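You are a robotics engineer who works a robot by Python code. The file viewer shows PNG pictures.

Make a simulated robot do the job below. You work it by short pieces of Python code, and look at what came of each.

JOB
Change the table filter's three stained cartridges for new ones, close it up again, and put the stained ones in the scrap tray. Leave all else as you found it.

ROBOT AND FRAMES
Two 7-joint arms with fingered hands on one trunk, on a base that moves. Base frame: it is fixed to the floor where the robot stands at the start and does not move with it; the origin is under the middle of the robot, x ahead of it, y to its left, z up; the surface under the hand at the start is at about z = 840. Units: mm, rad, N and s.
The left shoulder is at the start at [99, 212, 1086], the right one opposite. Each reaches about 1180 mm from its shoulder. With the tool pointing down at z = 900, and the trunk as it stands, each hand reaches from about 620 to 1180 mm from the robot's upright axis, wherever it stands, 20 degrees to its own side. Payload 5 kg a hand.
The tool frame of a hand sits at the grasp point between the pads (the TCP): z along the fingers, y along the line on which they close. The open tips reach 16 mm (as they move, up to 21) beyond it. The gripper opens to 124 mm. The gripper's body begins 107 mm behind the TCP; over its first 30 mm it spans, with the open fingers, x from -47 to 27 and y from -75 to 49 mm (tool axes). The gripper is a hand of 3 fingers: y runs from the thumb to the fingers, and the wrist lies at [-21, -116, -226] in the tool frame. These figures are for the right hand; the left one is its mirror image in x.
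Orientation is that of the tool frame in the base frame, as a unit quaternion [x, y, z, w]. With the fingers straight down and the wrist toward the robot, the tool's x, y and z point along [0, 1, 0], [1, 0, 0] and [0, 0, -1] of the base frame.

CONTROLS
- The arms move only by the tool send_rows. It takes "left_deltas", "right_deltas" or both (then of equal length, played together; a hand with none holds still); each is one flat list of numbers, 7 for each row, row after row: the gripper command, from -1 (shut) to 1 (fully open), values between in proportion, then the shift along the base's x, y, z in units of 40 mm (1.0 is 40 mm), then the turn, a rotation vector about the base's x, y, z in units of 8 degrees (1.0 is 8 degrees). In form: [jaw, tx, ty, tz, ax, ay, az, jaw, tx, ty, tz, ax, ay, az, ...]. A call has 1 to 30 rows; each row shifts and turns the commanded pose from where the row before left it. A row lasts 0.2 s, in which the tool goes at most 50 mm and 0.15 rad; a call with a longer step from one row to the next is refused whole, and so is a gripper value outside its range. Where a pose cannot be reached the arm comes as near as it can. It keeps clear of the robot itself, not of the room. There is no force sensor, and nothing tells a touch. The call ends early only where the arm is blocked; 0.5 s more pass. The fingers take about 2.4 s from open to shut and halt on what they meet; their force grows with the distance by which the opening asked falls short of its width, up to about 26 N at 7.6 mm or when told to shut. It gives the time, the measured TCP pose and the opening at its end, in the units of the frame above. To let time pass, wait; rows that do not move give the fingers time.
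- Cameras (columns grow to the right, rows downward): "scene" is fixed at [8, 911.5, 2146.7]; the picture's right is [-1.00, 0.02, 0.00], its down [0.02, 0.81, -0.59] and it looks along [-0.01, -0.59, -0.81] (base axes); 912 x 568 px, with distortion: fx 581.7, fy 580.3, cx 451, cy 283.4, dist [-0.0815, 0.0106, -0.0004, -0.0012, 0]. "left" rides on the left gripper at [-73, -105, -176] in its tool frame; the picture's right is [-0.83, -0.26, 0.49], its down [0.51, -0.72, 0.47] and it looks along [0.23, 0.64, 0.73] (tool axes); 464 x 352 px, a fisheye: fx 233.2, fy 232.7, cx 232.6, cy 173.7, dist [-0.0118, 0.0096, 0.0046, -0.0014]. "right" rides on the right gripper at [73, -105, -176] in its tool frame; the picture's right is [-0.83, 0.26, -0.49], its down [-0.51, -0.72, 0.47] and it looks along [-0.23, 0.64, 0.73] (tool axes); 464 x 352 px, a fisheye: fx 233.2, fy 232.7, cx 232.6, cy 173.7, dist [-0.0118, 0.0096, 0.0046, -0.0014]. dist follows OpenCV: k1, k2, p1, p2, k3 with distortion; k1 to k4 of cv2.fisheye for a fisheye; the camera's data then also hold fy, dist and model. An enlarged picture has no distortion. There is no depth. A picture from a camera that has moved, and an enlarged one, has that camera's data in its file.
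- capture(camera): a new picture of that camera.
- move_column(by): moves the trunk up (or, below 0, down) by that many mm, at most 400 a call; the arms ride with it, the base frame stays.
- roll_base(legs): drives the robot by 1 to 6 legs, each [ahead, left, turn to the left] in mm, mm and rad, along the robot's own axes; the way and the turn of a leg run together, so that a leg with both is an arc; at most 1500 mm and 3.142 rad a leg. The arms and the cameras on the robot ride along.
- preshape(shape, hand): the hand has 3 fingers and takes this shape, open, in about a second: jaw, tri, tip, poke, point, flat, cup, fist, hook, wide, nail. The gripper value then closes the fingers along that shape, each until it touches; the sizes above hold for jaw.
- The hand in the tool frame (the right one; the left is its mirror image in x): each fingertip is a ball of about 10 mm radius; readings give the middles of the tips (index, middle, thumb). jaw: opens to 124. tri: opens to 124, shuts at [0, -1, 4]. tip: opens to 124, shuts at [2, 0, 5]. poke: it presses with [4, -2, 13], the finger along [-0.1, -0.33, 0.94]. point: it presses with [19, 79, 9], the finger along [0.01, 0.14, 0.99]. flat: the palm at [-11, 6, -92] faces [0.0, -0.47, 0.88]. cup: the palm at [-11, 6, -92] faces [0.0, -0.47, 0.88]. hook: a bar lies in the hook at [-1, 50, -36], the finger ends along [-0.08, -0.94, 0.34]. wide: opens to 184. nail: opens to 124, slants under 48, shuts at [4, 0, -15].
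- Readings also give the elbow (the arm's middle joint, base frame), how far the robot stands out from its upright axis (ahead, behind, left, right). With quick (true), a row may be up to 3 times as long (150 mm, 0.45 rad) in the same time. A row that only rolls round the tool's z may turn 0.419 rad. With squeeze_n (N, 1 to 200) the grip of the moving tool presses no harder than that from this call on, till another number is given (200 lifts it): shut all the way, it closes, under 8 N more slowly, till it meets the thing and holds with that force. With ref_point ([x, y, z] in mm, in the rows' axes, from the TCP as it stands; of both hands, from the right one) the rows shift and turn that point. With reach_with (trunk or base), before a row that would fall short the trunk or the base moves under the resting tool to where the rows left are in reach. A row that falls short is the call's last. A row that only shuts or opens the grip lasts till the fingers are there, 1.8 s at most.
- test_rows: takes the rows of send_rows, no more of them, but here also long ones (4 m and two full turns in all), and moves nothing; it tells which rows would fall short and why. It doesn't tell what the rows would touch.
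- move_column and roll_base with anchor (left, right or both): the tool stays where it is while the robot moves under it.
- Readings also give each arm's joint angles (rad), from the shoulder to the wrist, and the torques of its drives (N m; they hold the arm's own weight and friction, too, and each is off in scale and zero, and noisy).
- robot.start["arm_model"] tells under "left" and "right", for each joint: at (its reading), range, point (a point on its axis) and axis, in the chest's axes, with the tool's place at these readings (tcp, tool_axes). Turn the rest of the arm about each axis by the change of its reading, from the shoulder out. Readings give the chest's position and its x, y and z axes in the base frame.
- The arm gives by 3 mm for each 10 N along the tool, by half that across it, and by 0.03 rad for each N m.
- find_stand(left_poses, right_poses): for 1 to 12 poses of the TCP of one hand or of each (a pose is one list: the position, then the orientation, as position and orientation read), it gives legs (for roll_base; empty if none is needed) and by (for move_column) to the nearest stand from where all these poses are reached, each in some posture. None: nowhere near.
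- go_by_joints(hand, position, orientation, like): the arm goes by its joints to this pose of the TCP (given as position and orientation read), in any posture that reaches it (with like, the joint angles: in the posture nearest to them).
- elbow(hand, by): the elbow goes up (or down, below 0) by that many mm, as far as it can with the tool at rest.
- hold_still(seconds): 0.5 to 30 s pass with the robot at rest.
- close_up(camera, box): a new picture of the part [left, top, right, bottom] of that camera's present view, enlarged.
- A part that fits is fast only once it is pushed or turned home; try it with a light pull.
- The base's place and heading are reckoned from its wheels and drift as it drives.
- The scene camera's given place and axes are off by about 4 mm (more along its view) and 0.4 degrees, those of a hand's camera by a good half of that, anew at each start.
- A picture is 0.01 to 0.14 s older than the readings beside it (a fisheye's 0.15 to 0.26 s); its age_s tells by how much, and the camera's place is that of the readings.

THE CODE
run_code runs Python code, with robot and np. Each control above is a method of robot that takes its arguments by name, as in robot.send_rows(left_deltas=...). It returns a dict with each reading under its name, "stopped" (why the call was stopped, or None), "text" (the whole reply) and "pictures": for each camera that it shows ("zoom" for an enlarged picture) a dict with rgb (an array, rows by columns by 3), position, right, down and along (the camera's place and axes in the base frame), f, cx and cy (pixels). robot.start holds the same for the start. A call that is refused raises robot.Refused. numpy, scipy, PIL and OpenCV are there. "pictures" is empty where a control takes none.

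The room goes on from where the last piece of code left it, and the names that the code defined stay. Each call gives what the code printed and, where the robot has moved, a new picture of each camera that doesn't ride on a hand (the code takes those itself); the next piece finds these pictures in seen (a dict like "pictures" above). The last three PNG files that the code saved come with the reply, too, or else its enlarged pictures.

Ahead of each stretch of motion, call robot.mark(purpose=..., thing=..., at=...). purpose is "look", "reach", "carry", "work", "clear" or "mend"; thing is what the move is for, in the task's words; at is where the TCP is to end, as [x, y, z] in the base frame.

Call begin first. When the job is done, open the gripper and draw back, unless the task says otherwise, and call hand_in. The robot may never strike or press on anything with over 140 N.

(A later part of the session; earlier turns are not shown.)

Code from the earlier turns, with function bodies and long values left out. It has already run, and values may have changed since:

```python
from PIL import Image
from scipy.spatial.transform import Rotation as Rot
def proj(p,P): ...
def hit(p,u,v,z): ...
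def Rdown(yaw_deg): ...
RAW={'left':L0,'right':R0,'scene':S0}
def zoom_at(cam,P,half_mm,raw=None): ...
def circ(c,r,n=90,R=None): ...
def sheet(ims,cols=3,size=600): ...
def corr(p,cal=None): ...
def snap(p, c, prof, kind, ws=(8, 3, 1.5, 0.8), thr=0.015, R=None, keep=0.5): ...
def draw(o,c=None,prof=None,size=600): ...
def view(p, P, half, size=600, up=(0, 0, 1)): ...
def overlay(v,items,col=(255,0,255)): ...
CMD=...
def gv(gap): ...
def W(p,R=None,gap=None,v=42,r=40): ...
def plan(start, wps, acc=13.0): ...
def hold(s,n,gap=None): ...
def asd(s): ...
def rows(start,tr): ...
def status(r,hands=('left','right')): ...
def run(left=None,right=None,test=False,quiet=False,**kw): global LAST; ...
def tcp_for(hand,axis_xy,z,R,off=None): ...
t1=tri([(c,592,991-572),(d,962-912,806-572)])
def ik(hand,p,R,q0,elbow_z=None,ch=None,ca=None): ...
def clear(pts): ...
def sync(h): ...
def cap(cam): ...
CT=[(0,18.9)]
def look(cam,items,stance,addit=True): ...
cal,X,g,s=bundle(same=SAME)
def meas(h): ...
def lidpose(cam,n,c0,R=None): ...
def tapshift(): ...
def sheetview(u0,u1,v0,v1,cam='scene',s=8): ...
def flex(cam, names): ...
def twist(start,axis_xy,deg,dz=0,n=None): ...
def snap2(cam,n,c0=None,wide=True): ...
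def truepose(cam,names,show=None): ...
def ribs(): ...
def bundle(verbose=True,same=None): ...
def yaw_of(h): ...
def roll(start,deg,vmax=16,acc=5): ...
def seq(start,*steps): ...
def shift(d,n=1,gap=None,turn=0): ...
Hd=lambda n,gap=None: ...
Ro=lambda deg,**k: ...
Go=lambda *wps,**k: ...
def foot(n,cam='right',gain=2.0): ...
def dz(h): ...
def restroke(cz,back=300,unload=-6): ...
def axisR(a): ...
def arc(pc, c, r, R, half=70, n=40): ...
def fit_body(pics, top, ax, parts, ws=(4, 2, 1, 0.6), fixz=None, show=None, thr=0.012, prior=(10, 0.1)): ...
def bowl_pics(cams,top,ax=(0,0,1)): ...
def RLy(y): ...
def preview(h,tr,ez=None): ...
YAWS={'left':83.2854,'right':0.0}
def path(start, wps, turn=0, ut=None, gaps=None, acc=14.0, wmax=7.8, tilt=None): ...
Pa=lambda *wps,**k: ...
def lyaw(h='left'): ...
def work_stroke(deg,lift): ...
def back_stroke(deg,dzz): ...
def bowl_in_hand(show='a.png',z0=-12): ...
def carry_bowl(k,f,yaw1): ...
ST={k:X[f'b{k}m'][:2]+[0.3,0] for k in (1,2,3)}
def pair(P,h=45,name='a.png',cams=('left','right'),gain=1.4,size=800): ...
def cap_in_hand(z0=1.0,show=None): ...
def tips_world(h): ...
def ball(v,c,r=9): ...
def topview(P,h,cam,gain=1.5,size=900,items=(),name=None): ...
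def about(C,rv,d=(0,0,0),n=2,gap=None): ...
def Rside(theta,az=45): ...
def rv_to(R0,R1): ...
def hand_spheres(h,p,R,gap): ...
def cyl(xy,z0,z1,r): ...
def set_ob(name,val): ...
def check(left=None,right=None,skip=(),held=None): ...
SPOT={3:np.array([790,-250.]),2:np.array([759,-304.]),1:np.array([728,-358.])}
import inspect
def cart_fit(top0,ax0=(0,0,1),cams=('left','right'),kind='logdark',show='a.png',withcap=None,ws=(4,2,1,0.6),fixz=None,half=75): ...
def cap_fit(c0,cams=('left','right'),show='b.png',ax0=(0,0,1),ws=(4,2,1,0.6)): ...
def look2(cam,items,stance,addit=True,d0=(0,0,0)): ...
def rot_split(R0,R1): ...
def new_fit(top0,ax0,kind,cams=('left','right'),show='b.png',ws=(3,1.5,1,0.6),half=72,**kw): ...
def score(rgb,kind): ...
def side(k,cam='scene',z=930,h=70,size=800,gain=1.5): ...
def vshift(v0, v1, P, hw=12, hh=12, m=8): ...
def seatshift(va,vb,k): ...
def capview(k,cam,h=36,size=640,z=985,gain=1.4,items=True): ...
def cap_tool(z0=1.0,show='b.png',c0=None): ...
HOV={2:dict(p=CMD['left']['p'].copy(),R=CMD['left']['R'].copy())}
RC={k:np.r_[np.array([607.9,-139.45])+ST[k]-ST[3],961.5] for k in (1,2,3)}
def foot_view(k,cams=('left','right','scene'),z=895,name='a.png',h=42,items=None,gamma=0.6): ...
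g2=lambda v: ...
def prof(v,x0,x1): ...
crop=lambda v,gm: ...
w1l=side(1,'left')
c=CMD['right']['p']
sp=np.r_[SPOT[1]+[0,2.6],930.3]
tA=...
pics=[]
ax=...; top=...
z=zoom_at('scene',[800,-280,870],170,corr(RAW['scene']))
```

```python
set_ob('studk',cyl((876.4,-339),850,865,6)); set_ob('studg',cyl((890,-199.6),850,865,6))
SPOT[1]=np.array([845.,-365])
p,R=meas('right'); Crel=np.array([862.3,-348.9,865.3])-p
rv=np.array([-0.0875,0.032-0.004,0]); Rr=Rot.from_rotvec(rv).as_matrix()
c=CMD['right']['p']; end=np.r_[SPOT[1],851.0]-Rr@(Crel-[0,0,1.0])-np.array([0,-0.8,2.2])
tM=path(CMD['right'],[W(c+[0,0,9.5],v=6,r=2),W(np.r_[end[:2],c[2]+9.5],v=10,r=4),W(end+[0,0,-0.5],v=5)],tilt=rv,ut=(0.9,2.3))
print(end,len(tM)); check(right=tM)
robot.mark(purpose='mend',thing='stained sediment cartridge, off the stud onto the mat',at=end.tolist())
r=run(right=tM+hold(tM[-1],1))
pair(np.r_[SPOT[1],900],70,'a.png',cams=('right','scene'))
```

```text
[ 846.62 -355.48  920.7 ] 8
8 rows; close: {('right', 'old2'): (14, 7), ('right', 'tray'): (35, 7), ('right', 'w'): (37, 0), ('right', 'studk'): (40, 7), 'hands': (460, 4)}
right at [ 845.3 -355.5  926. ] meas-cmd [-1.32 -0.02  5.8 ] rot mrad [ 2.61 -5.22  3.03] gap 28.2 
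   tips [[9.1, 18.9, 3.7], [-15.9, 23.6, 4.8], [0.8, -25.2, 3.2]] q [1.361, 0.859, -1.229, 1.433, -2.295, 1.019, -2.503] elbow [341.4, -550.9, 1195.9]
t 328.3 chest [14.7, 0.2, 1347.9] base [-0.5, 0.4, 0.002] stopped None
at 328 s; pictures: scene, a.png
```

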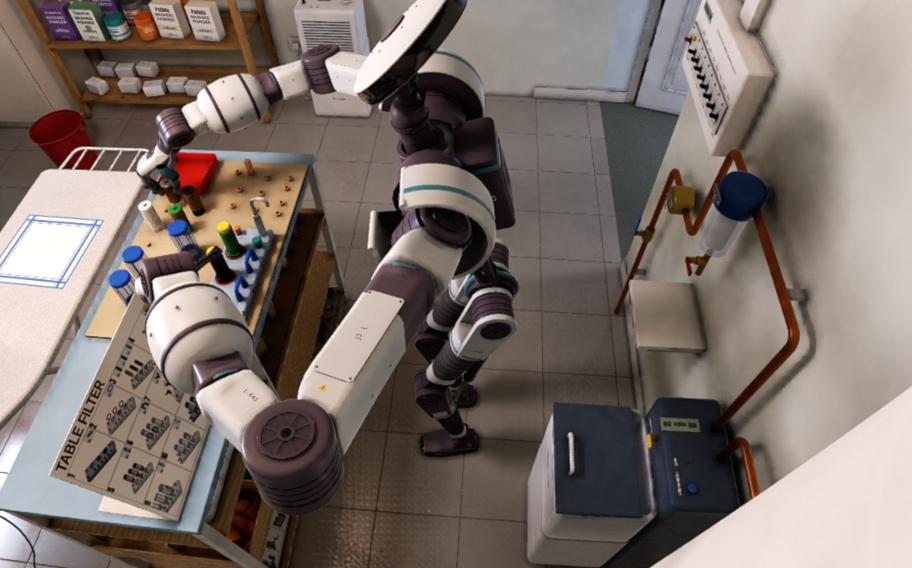

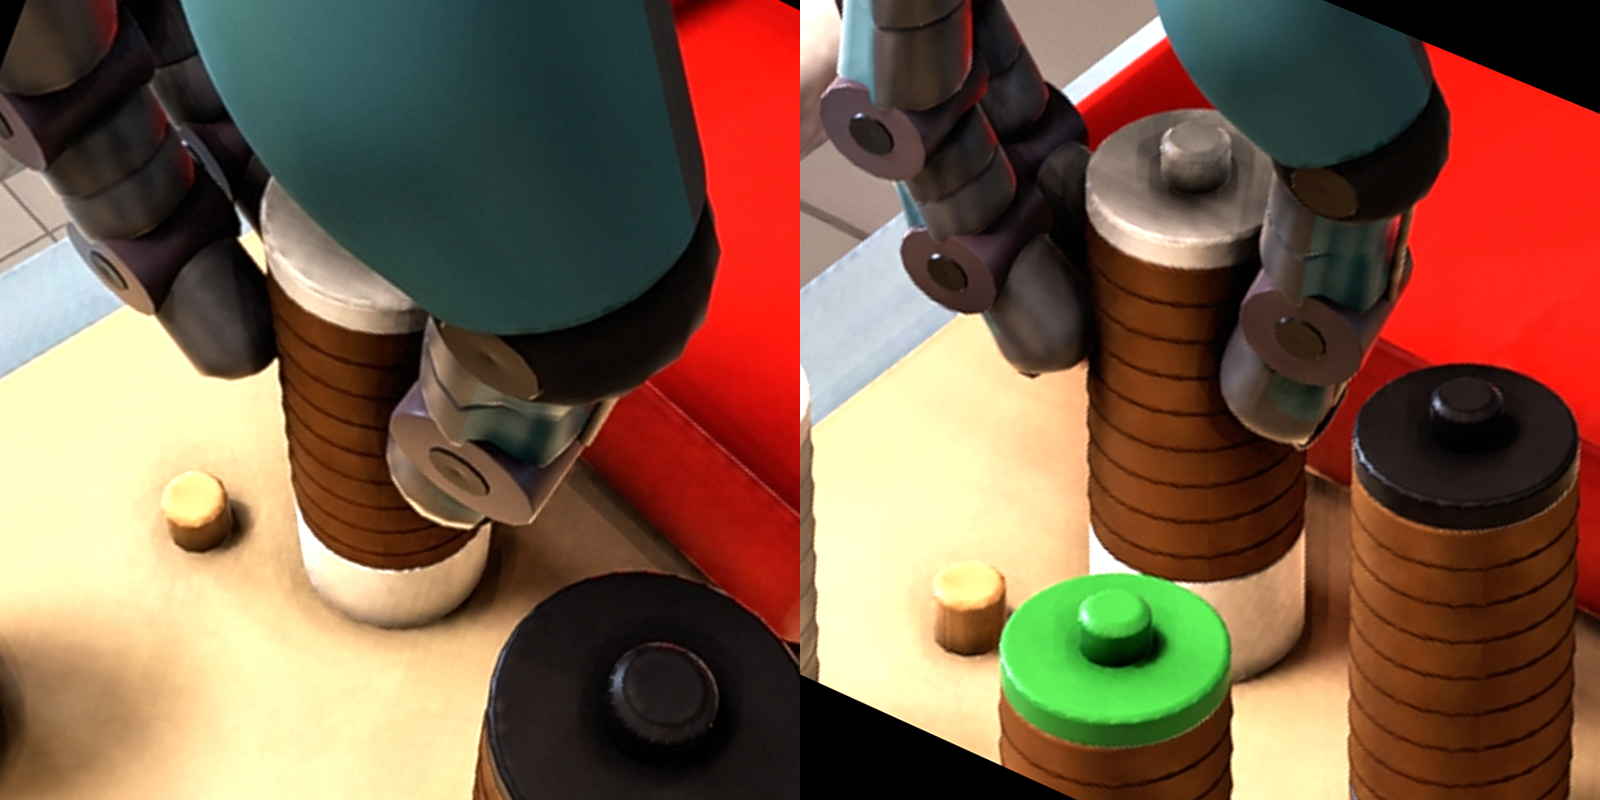

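```python
robot.mark(purpose='clear',thing='stained sediment cartridge, left standing on the mat',at=(CMD['right']['p']+[0,0,70]).tolist())
r=run(right=seq(CMD['right'],shift([0,0,3],1),Hd(1,54)),quiet=True); print(r['right_finger_gap'],dz('right'))
set_ob('old1',cyl(SPOT[1],850,957,19))
c=CMD['right']['p']; gw=np.r_[X['w'][:2]+[1.2,3.2],932.2]
tC=path(CMD['right'],[W(c+[0,-1,80],v=26,r=22),W(gw+[0,0,68],gap=64,r=25),W(gw,v=18)],tilt=rv_to(CMD['right']['R'],Rdown(0)),ut=(0.6,2.3))
check(right=tC)
robot.mark(purpose='reach',thing='new sediment cartridge',at=gw.tolist())
r=run(right=tC+hold(tC[-1],1))
pair(np.r_[X['w'][:2],910],70,'a.png',cams=('right','scene'),gain=1.0)
zz=zoom_at('right',np.r_[X['w'][:2],949],28,corr(RAW['right'])); o=snap(zz,np.r_[X['w'][:2],949],CT,'any',ws=(2.5,1.2,0.6)); Image.fromarray(draw(o)).save('b.png')
p,R=meas('right'); pc=corr(zz); h=hit(pc,*proj(pc,o['c'])[0],949.0); print(h,R.T@(h-p))
```

```text
52.6 2.80384267407112
12 rows; close: {('right', 'old1'): (7, 1), ('right', 'old2'): (10, 0), ('right', 'w'): (11, 9), ('right', 'old3'): (16, 10), ('right', 'tray'): (42, 0), 'hands': (397, 8)}
right at [ 884.1 -266.1  934.2] meas-cmd [-0.29 -0.24  2.  ] rot mrad [-1.41  1.41  2.83] gap 62.9 
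   tips [[9.2, 42.4, 4.4], [-16.0, 42.1, 4.4], [0.4, -44.1, 4.1]] q [1.374, 0.721, -1.199, 1.365, -2.316, 1.025, -2.445] elbow [381.4, -501.8, 1185.5]
t 332.8 chest [15.9, 0.8, 1345.7] base [-0.5, 0.4, 0.002] stopped None
[ 883.69 -268.65  949.  ] [ -2.57  -0.44 -14.8 ]
at 333 s; pictures: scene, a.png, b.png
```

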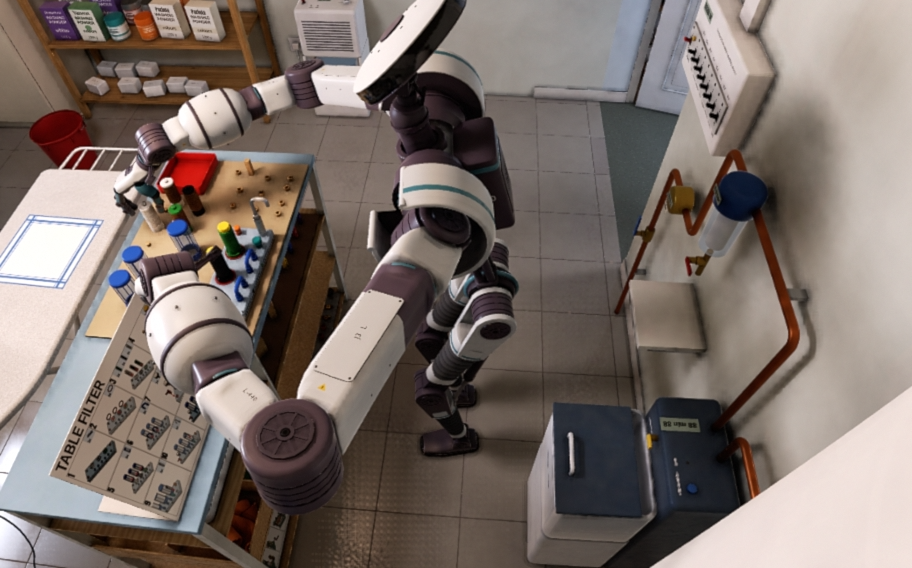

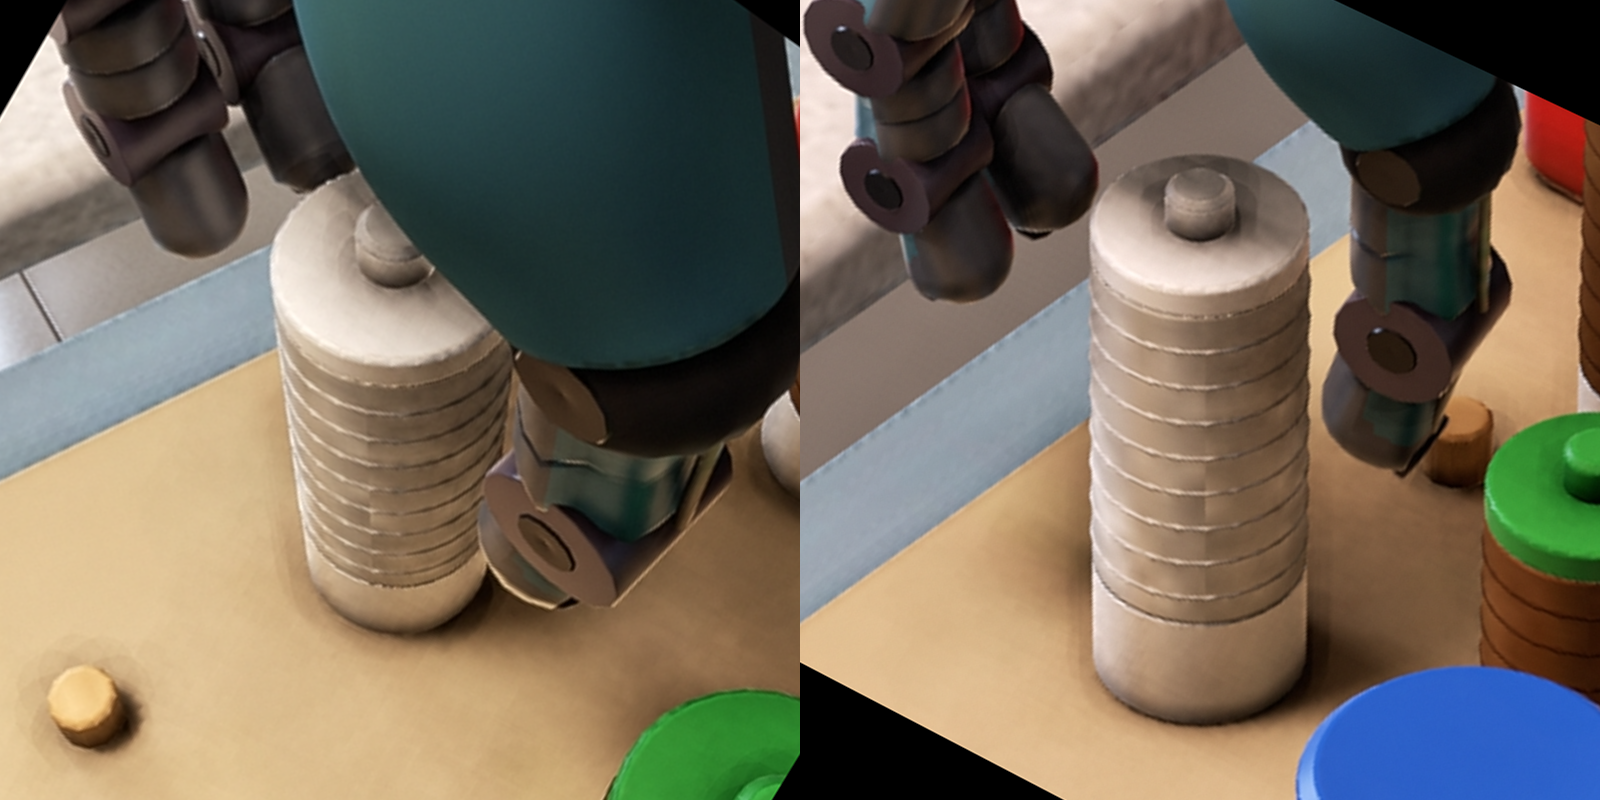

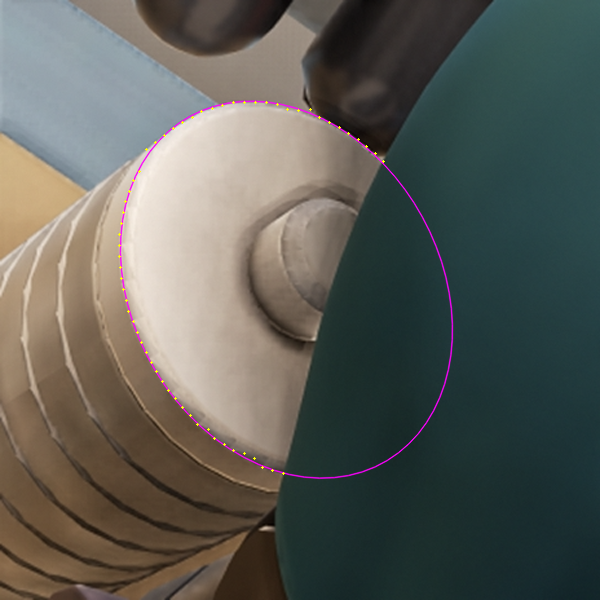

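```python
r=run(right=seq(CMD['right'],shift([0.5,-0.7,0],1,gap=52),Hd(1,0)),squeeze_n=14,quiet=True); print(r['right_finger_gap'],r['right_fingertips'])
set_ob('w',None); set_ob('studw',cyl((883.2,-269),850,865,6))
c=CMD['right']['p']; hv=np.array([624.9,39.6,985.5])
tR=path(CMD['right'],[W(c+[0,0,25],v=16,r=5),W(c+[-8,8,156],v=38,r=65),W([hv[0]+12,hv[1]-10,1095],r=65),W(hv+[0,0,25],v=32,r=15),W(hv,v=12)])
check(right=tR,held={'right':(-15,83,19)},skip=('studw',))
robot.mark(purpose='carry',thing='new sediment cartridge',at=RC[1].tolist())
r=run(right=tR+hold(tR[-1],1))
foot_view(1,cams=('left','right'),z=900,items=[circ(np.r_[ST[1],893],23.6),circ(np.r_[ST[1],904.5],19)],gamma=1.0)
ims=[]
for cam in ('left','right'):
    c=np.r_[ST[1],950]; zz=zoom_at(cam,c,85,corr(RAW[cam])); v=view(zz,c,72,800)
    cb=np.r_[ST[1],904.5]; ims.append(overlay(v,[circ(cb,19),circ(cb+[0,0,98],19),circ(np.r_[ST[1],893],23.6)]))
sheet(ims,2,800).save('b.png')
```

```text
30.9 [[9.2, 22.8, 5.0], [-16.1, 24.6, 4.5], [0.3, -27.0, 2.1]]
21 rows; close: {('right load', 'st1'): (4, 20), ('right load', 'gauge'): (30, 20), ('right load', 'bowl3'): (33, 9), ('right', 'old3'): (34, 0), ('right load', 'studg'): (42, 0), ('right load', 'st2'): (43, 13), 'hands': (85, 15)}
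right at [624.7  38.8 987.5] meas-cmd [-0.2 -0.8  2. ] rot mrad [-1.41  1.41  0.  ] gap 30.4 
   tips [[8.1, 22.4, 4.4], [-16.1, 23.7, 4.3], [0.1, -26.0, 3.1]] q [1.384, 0.51, -1.361, 2.044, -2.576, 1.632, -1.752] elbow [427.4, -415.6, 1159.1]
t 339.7 chest [15.9, 0.7, 1345.9] base [-0.5, 0.4, 0.002] stopped None
at 340 s; pictures: scene, a.png, b.png
```

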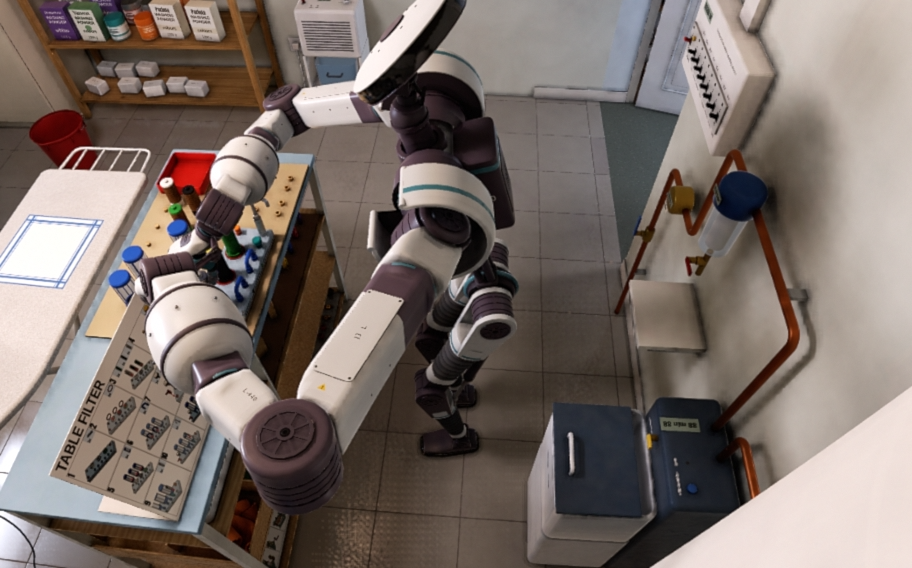

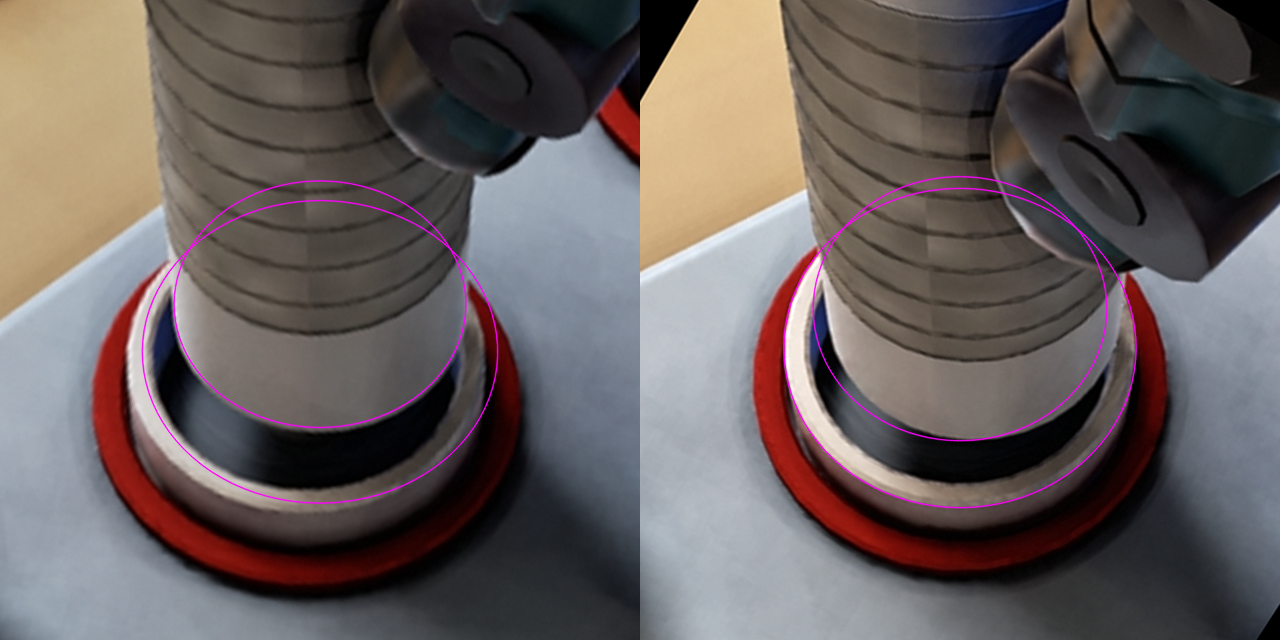

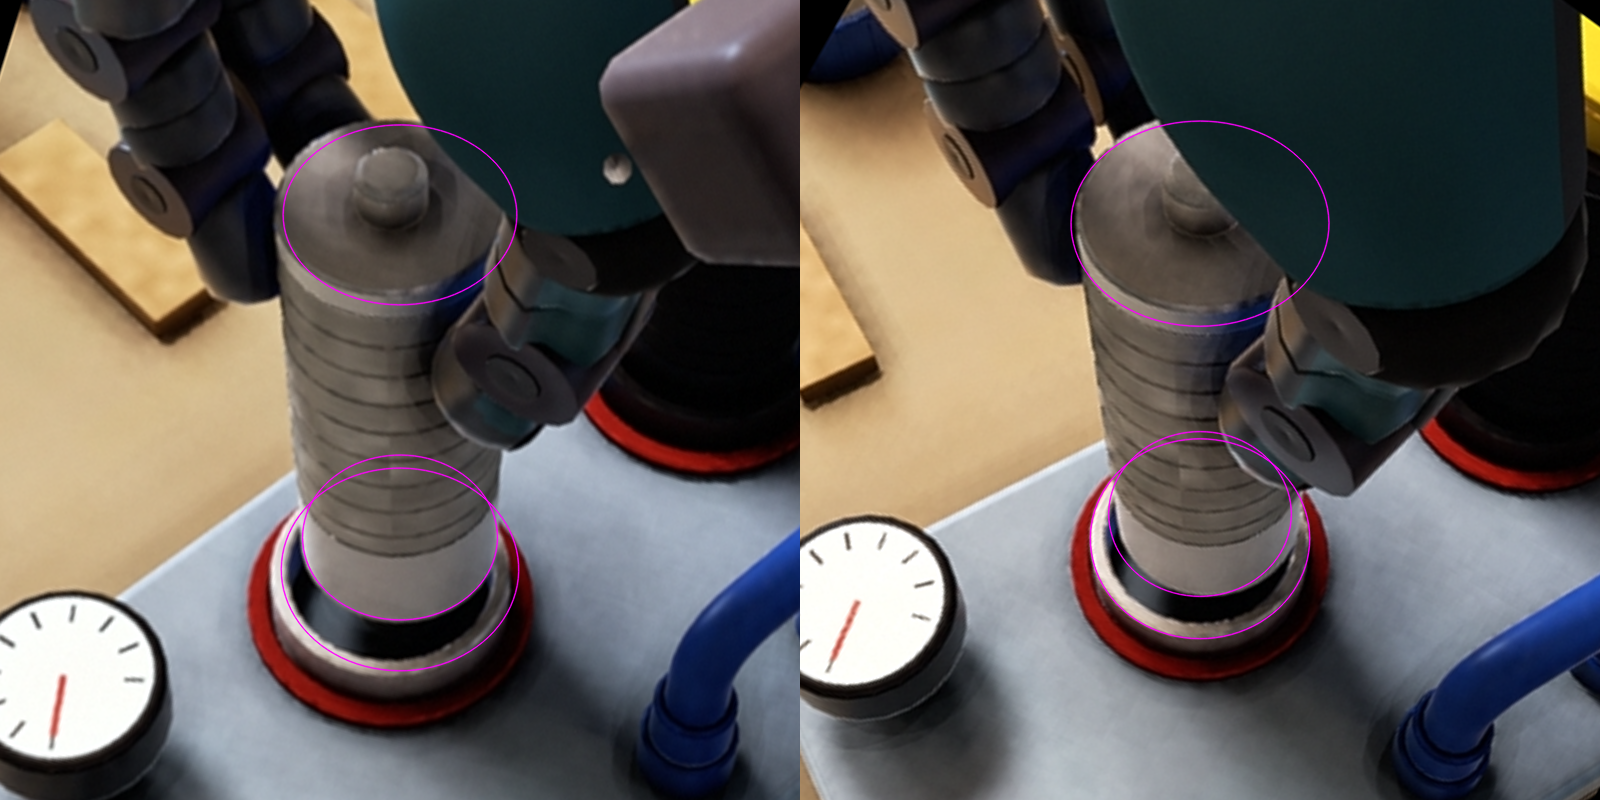

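```python
c=CMD['right']['p']
robot.mark(purpose='work',thing='new sediment cartridge, pressed home',at=[c[0]+1.2,c[1]+0.8,962])
tR=path(CMD['right'],[W(c+[1.2,0.8,-3.5],v=3,r=1),W(np.r_[c[:2]+[1.2,0.8],962],v=5,r=1),W(np.r_[c[:2]+[1.2,0.8],957],v=3)])
r=run(right=tR+hold(tR[-1],1))
w1n=side(1,'left'); sheet([w1l['rgb'],w1n['rgb']],2,800).save('b.png')
foot_view(1,cams=('left','right'),gamma=1.0)
```

```text
right at [626.3  40.3 963.2] meas-cmd [ 0.2 -0.1  6.2] rot mrad [ 1.41 -4.24  2.83] gap 31.4 
   tips [[8.1, 22.3, 3.9], [-16.3, 23.0, 3.9], [0.0, -26.8, 3.0]] q [1.36, 0.508, -1.388, 2.021, -2.613, 1.595, -1.745] elbow [422.7, -411.9, 1147.0]
t 341.6 chest [14.2, -0.2, 1347.6] base [-0.6, 0.4, 0.002] stopped None
at 342 s; pictures: scene, b.png, a.png
```

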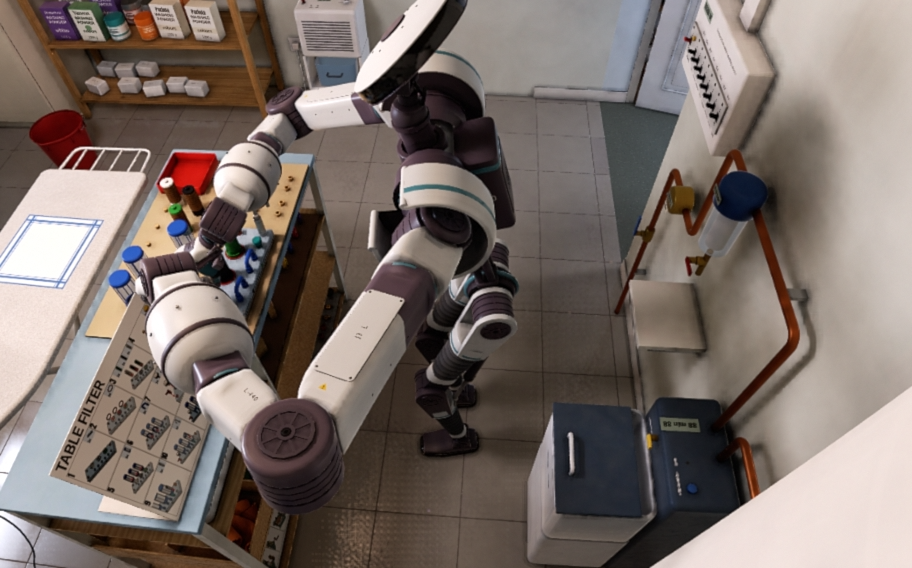

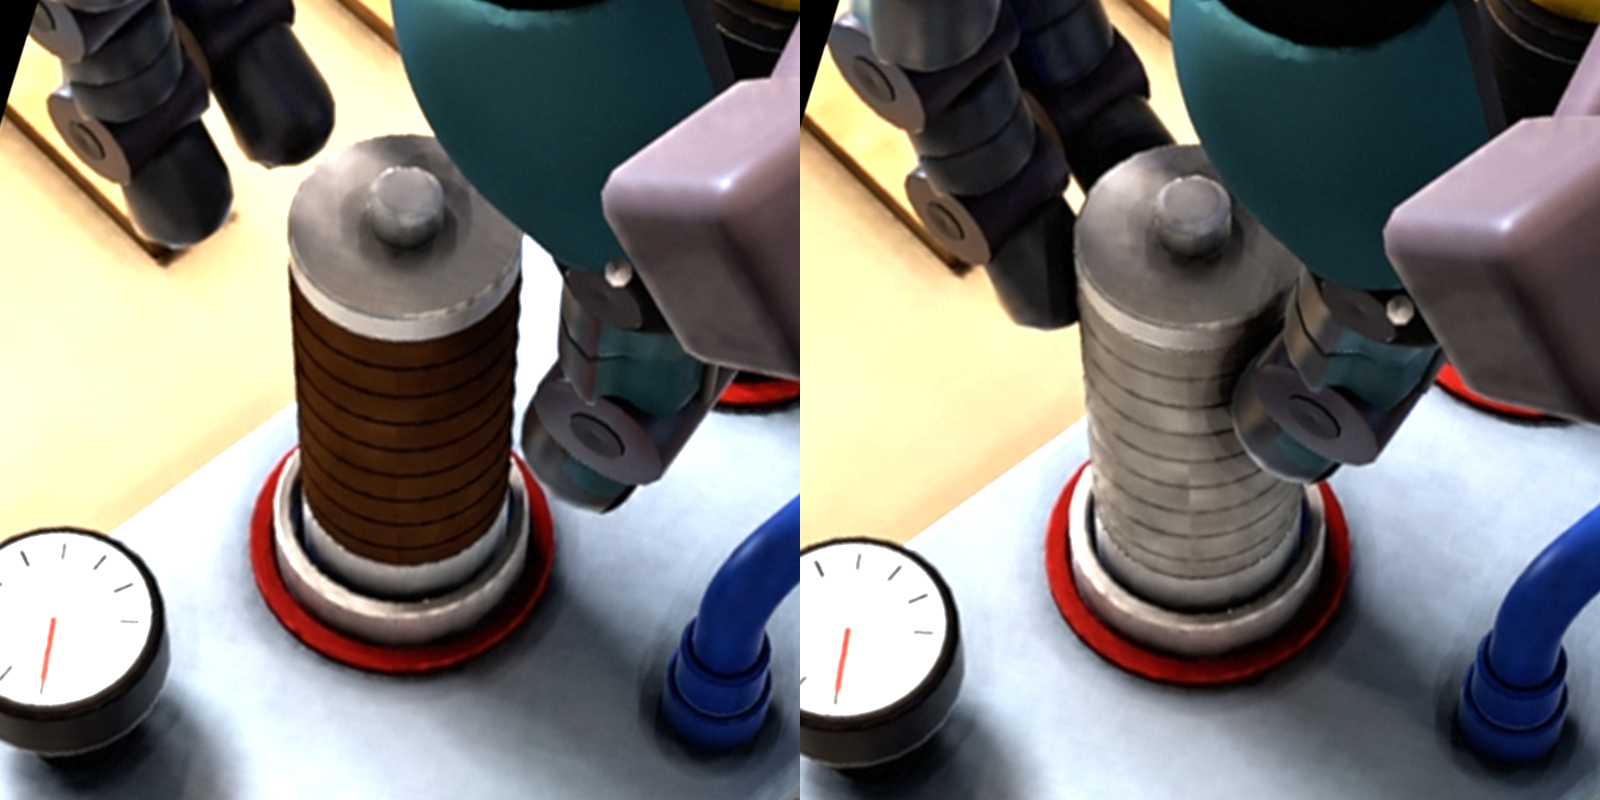

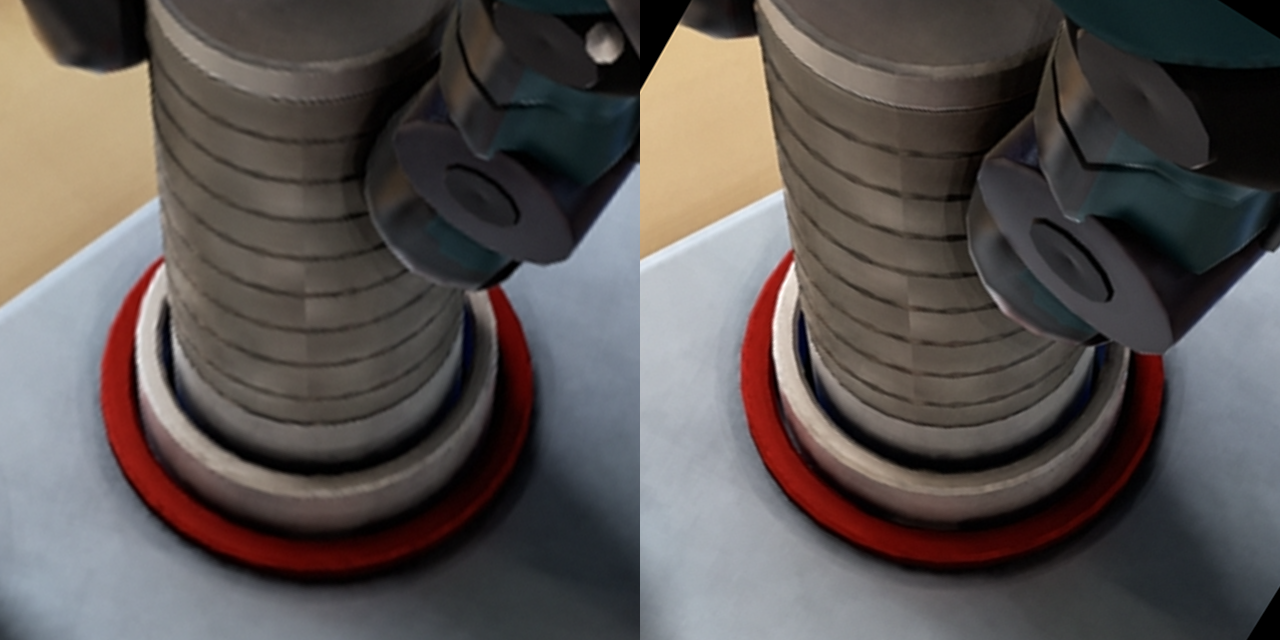

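```python
set_ob('st1',cyl(ST[1],879,987,19))
tR0=seq(CMD['right'],shift([0,0,4],1),Hd(1,60))
s=asd(tR0[-1]); RW=np.array([580.,-400,1180])
tR1=path(s,[W(s['p']+[0,0,62],v=25,r=25),W([630,-60,1085],gap=64,r=60),W(RW)])
hv=HOV[1]['p']
tL1=path(CMD['left'],[W(hv+[-6,35,65],r=50),W(hv+[0,0,12],v=25,r=8),W(hv+[0,0,-3],v=8)])
check(left=hold(CMD['left'],4)+tL1,right=tR1,held={'left':(0,14,16)}); print(len(tR1),len(tL1))
robot.mark(purpose='clear',thing='new sediment cartridge',at=RW.tolist())
r=run(right=tR0,quiet=True); print(r['right_finger_gap'])
r=run(right=tR1[:4],quiet=True)
robot.mark(purpose='carry',thing='yellow cap for the sediment cartridge',at=(hv-[0,0,16]).tolist())
r=run(left=tL1+hold(tL1[-1],1),right=tR1[4:])
pair(np.r_[ST[1],985],42,'a.png',gain=1.2)
```

```text
17 rows; close: {('left load', 'st1'): (2, 15), ('left', 'st1'): (4, 15), ('right', 'st1'): (9, 0), 'hands': (89, 0)}
17 12
58.5
left at [ 625.2   37.2 1005.4] meas-cmd [2.2 2.1 2.2] rot mrad [-0.73 -2.73 -8.91] gap 24.3 
   tips [[-8.4, 21.4, 5.0], [15.6, 20.4, 3.7], [0.1, -23.4, 3.5]] q [2.033, 0.719, -2.072, 2.096, 0.866, -0.815, 1.185] elbow [409.3, 504.8, 1399.9]
right at [ 580.3 -399.2 1181.7] meas-cmd [0.3 0.8 1.7] rot mrad [-0.   -0.    4.24] gap 63.0 
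   tips [[8.5, 41.2, 4.9], [-14.4, 41.1, 3.1], [0.3, -42.1, 2.3]] q [1.454, 1.466, -1.009, 2.199, -1.927, 1.258, -2.384] elbow [115.4, -682.6, 1329.0]
t 347.8 chest [15.1, -0.3, 1347.0] base [-0.5, 0.4, 0.002] stopped None
at 348 s; pictures: scene, a.png
```

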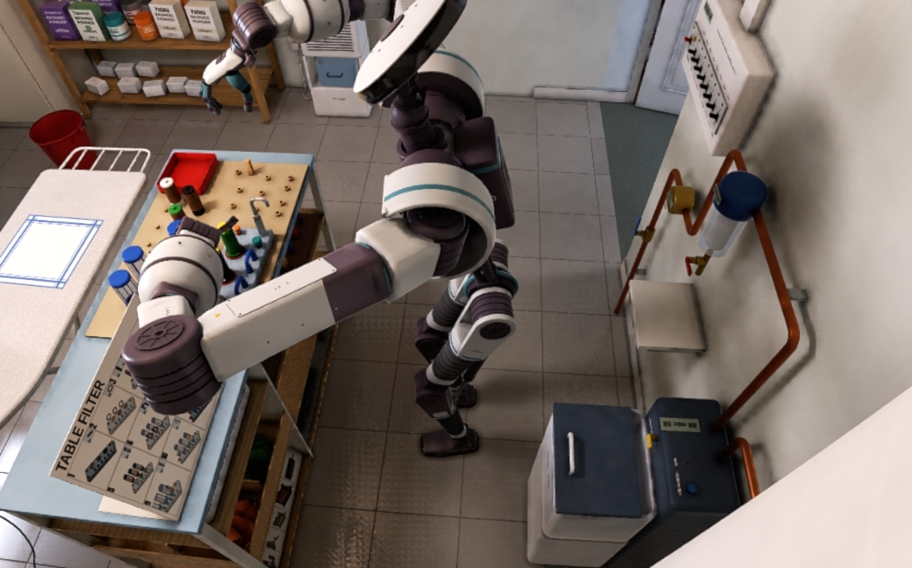

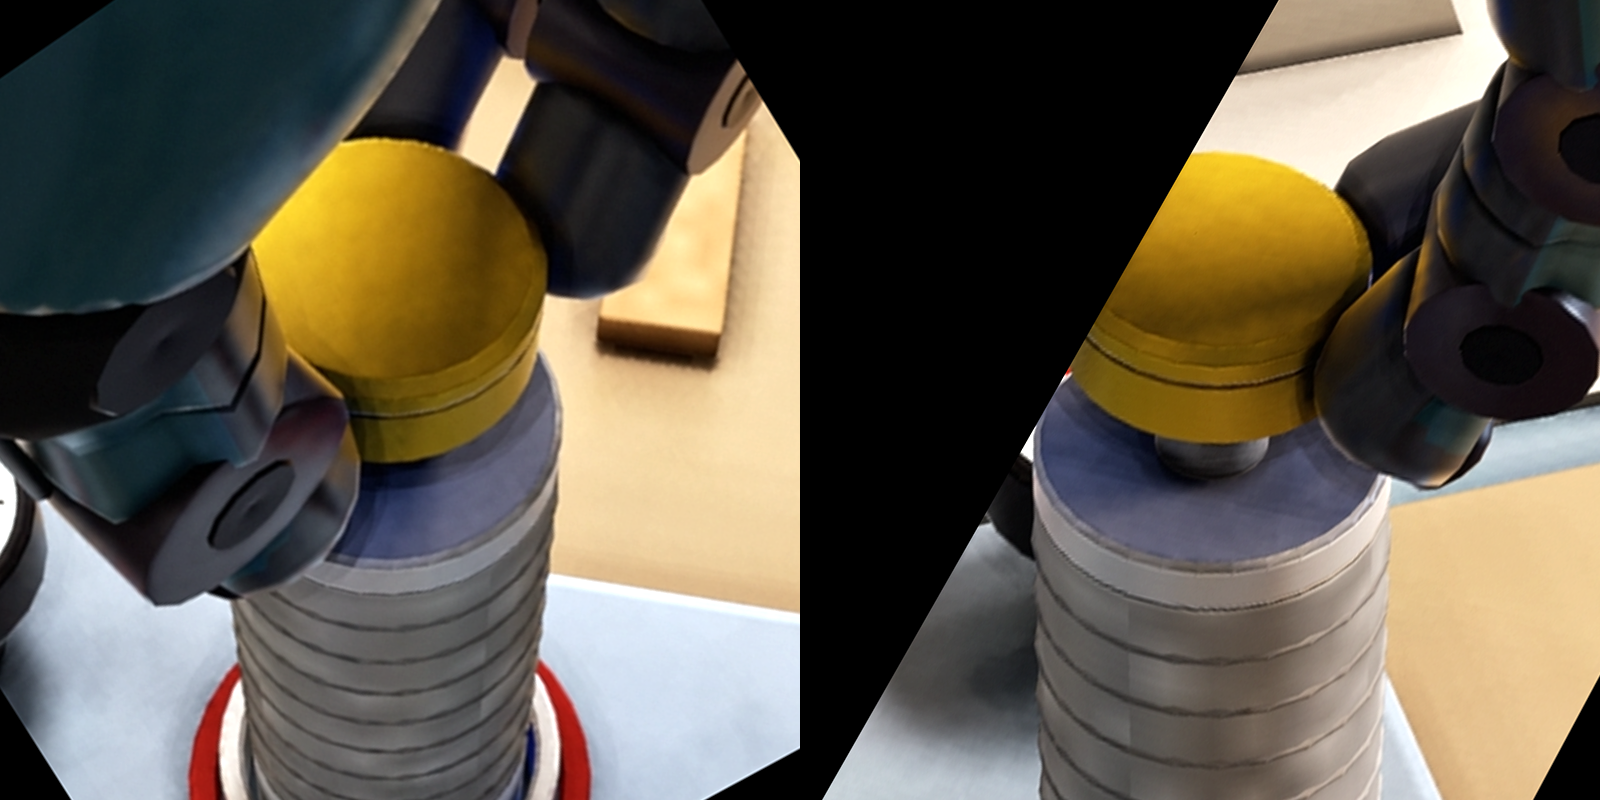

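```python
c=CMD['left']['p']
robot.mark(purpose='work',thing='yellow cap, pressed onto the sediment cartridge',at=[c[0],c[1],990])
r=run(left=seq(CMD['left'],Pa(W(np.r_[c[:2]+[-0.3,0],987],v=3.5)),Hd(1)))
pair(np.r_[ST[1],985],42,'a.png',gain=1.2)
oL,d2=look2('left',['p1','p2','p3'],'T2',False)
sheet(d2,3,500).save('b.png')
```

```text
left at [624.2  36.1 989.5] meas-cmd [1.5 1.  2.5] rot mrad [-1.46 -5.47 -8.91] gap 23.0 
   tips [[-8.4, 21.4, 5.0], [16.0, 20.9, 5.4], [0.9, -23.5, 3.9]] q [2.002, 0.717, -2.07, 2.089, 0.829, -0.813, 1.199] elbow [412.5, 501.5, 1388.8]
t 349.2 chest [14.1, 0.2, 1347.7] base [-0.5, 0.4, 0.002] stopped None
p1 left lateral [1.35 1.87 2.45] range -0.5 14 0.23
p2 left lateral [ 0.06  1.49 -0.62] range -11.9 72 0.19
p3 left lateral [ 0.44  1.15 -0.53] range -4.7 89 0.23
at 349 s; pictures: scene, a.png, b.png
```

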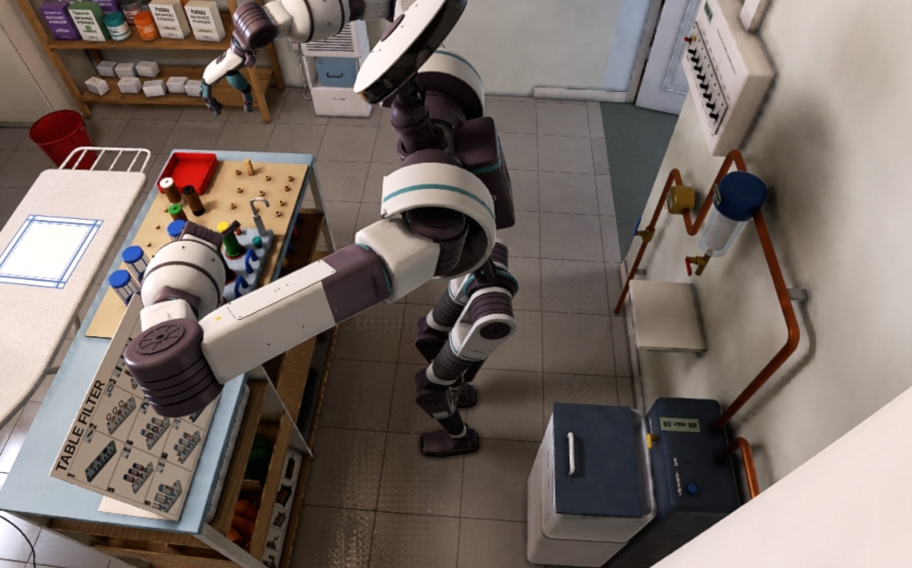

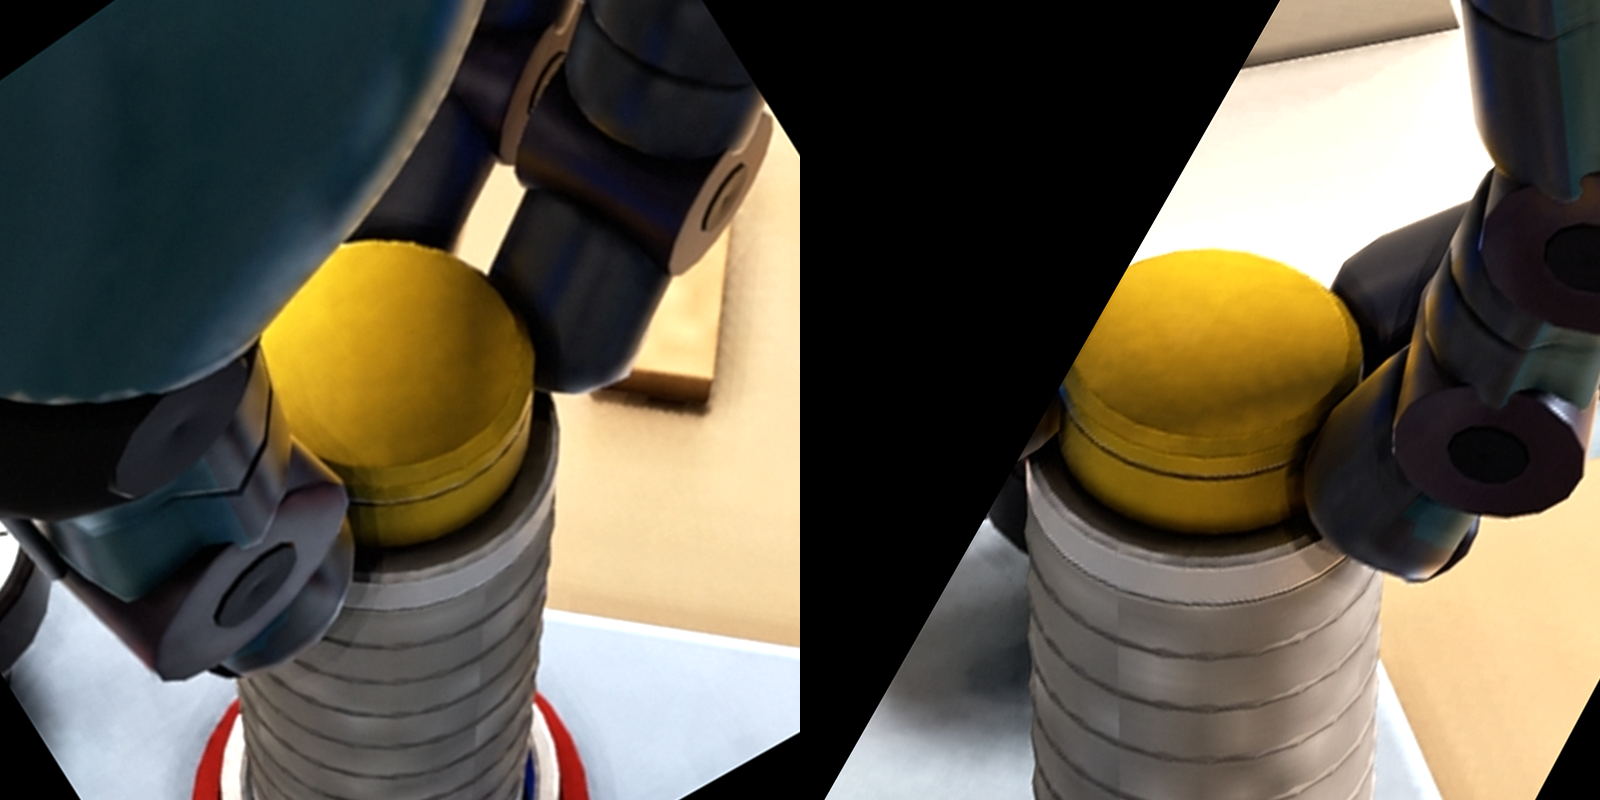

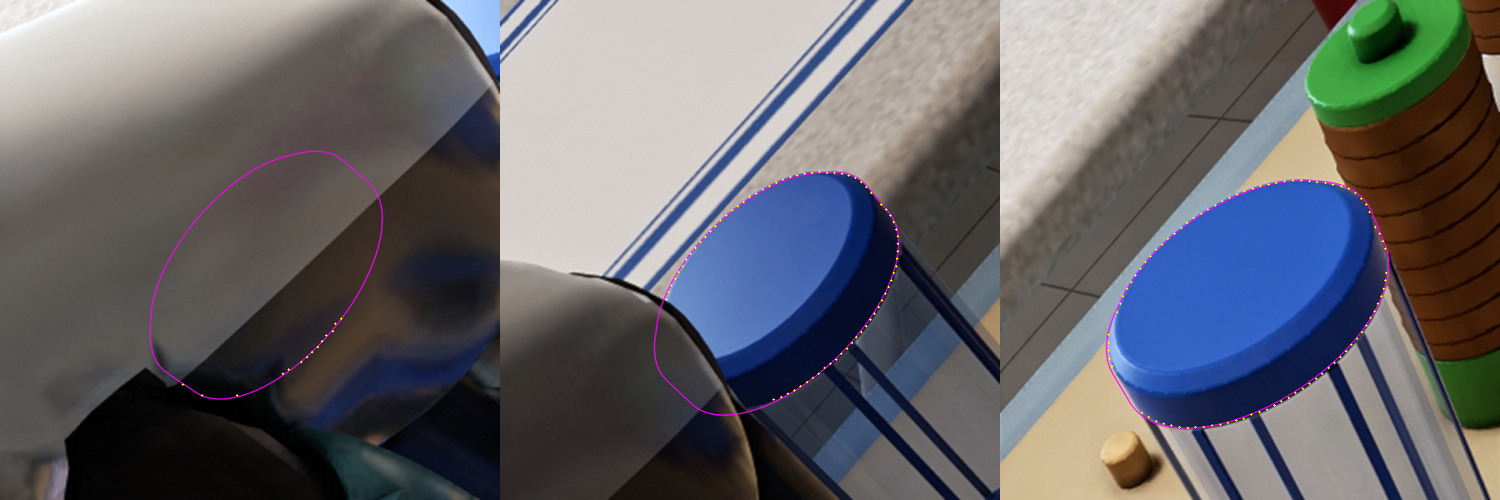

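```python
set_ob('st1',cyl(ST[1],879,991,19))
for k in (1,2,3): set_ob('bowl%d'%k,cyl(X['p%d'%k][:2],850,976,28.3))
BL=np.array([1.3,1.2,1.5]); OFFB=[2.3,-1.3,0]
def reach_bowl(k,yaw,first,start=None,gap=78,zc=1030):
    s=start or CMD['left']; g=tcp_for('left',X['p%d'%k][:2],962.0,Rdown(yaw),OFFB)-BL
    y0=yaw_of(s['R'])
    return g,first+[W(g+[0,0,zc-g[2]],gap=gap,r=35),W(g+[0,0,10],v=22,r=4),W(g,v=10)]
t0=seq(CMD['left'],shift([0,0,2],1,gap=46),Hd(2)); s=asd(t0[-1])
g,wps=reach_bowl(1,0,[W(s['p']+[0,0,42],v=22,r=22,gap=50)],s)
t1=path(s,wps,turn=30,ut=(0.9,2.2))
check(left=t1); preview('left',t1); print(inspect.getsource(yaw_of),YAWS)
s=asd(t1[-1]); c=s['p']
hv=tcp_for('left',ST[1],1128,Rdown(80),OFFB)-BL
t2=path(s,[W(c+[0,0,165],v=36,r=80),W(hv,r=10)],turn=80,ut=(0.45,2))
check(left=t2,held={'left':(-14,111,28.3)},skip=('bowl1',)); preview('left',t1+t2)
run(left=t0+t1+t2,test=True);
```

```text
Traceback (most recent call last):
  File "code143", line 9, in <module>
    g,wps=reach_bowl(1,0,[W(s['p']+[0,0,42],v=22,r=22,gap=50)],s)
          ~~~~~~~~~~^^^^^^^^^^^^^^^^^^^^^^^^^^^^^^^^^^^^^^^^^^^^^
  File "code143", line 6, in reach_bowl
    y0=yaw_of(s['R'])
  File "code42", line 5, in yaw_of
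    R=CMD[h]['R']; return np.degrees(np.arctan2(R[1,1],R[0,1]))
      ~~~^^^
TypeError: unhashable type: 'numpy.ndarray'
at 349 s; pictures: none, as the robot has not moved
```

```python
def reach_bowl(k,yaw,first,gap=78,zc=1030):
    g=tcp_for('left',X['p%d'%k][:2],962.0,Rdown(yaw),OFFB)-BL
    return g,first+[W(g+[0,0,zc-g[2]],gap=gap,r=35),W(g+[0,0,10],v=22,r=4),W(g,v=10)]
g,wps=reach_bowl(1,0,[W(s['p']+[0,0,42],v=22,r=22,gap=50)])
t1=path(s,wps,turn=30,ut=(0.9,2.2))
check(left=t1); preview('left',t1); print(YAWS)
s1=asd(t1[-1]); c=s1['p']
hv=tcp_for('left',ST[1],1122,Rdown(80),OFFB)-BL
t2=path(s1,[W(c+[0,0,165],v=36,r=80),W(hv,r=10)],turn=80,ut=(0.45,2))
check(left=t2,held={'left':(-14,111,28.3)},skip=('bowl1',)); preview('left',t1+t2)
run(left=t0+t1+t2,test=True);
```

```text
14 rows; close: {('left', 'st1'): (6, 0), ('left', 'bowl1'): (10, 12), ('left', 'st2'): (42, 0), 'hands': (312, 8)}
forearm to sheet, least 131.0 end q [ 1.91  0.38 -2.01  1.42  1.01 -0.91  1.37] elbow [ 492.  358. 1354.]
{'left': 83.2854, 'right': 0.0}
16 rows; close: {('left load', 'st1'): (19, 15), ('left load', 'bowl2'): (23, 1), 'hands': (184, 15)}
forearm to sheet, least 136.0 end q [ 2.16  0.34 -1.93  1.83  1.59 -1.88  2.8 ] elbow [ 479.  338. 1471.]
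33 rows: every row is in reach
left fingertips at the last pose, as now bent (base frame): [[639.0, 57.0, 1117.0], [615.0, 61.0, 1117.0], [622.0, 15.0, 1118.0]]
at 349 s; pictures: scene
```

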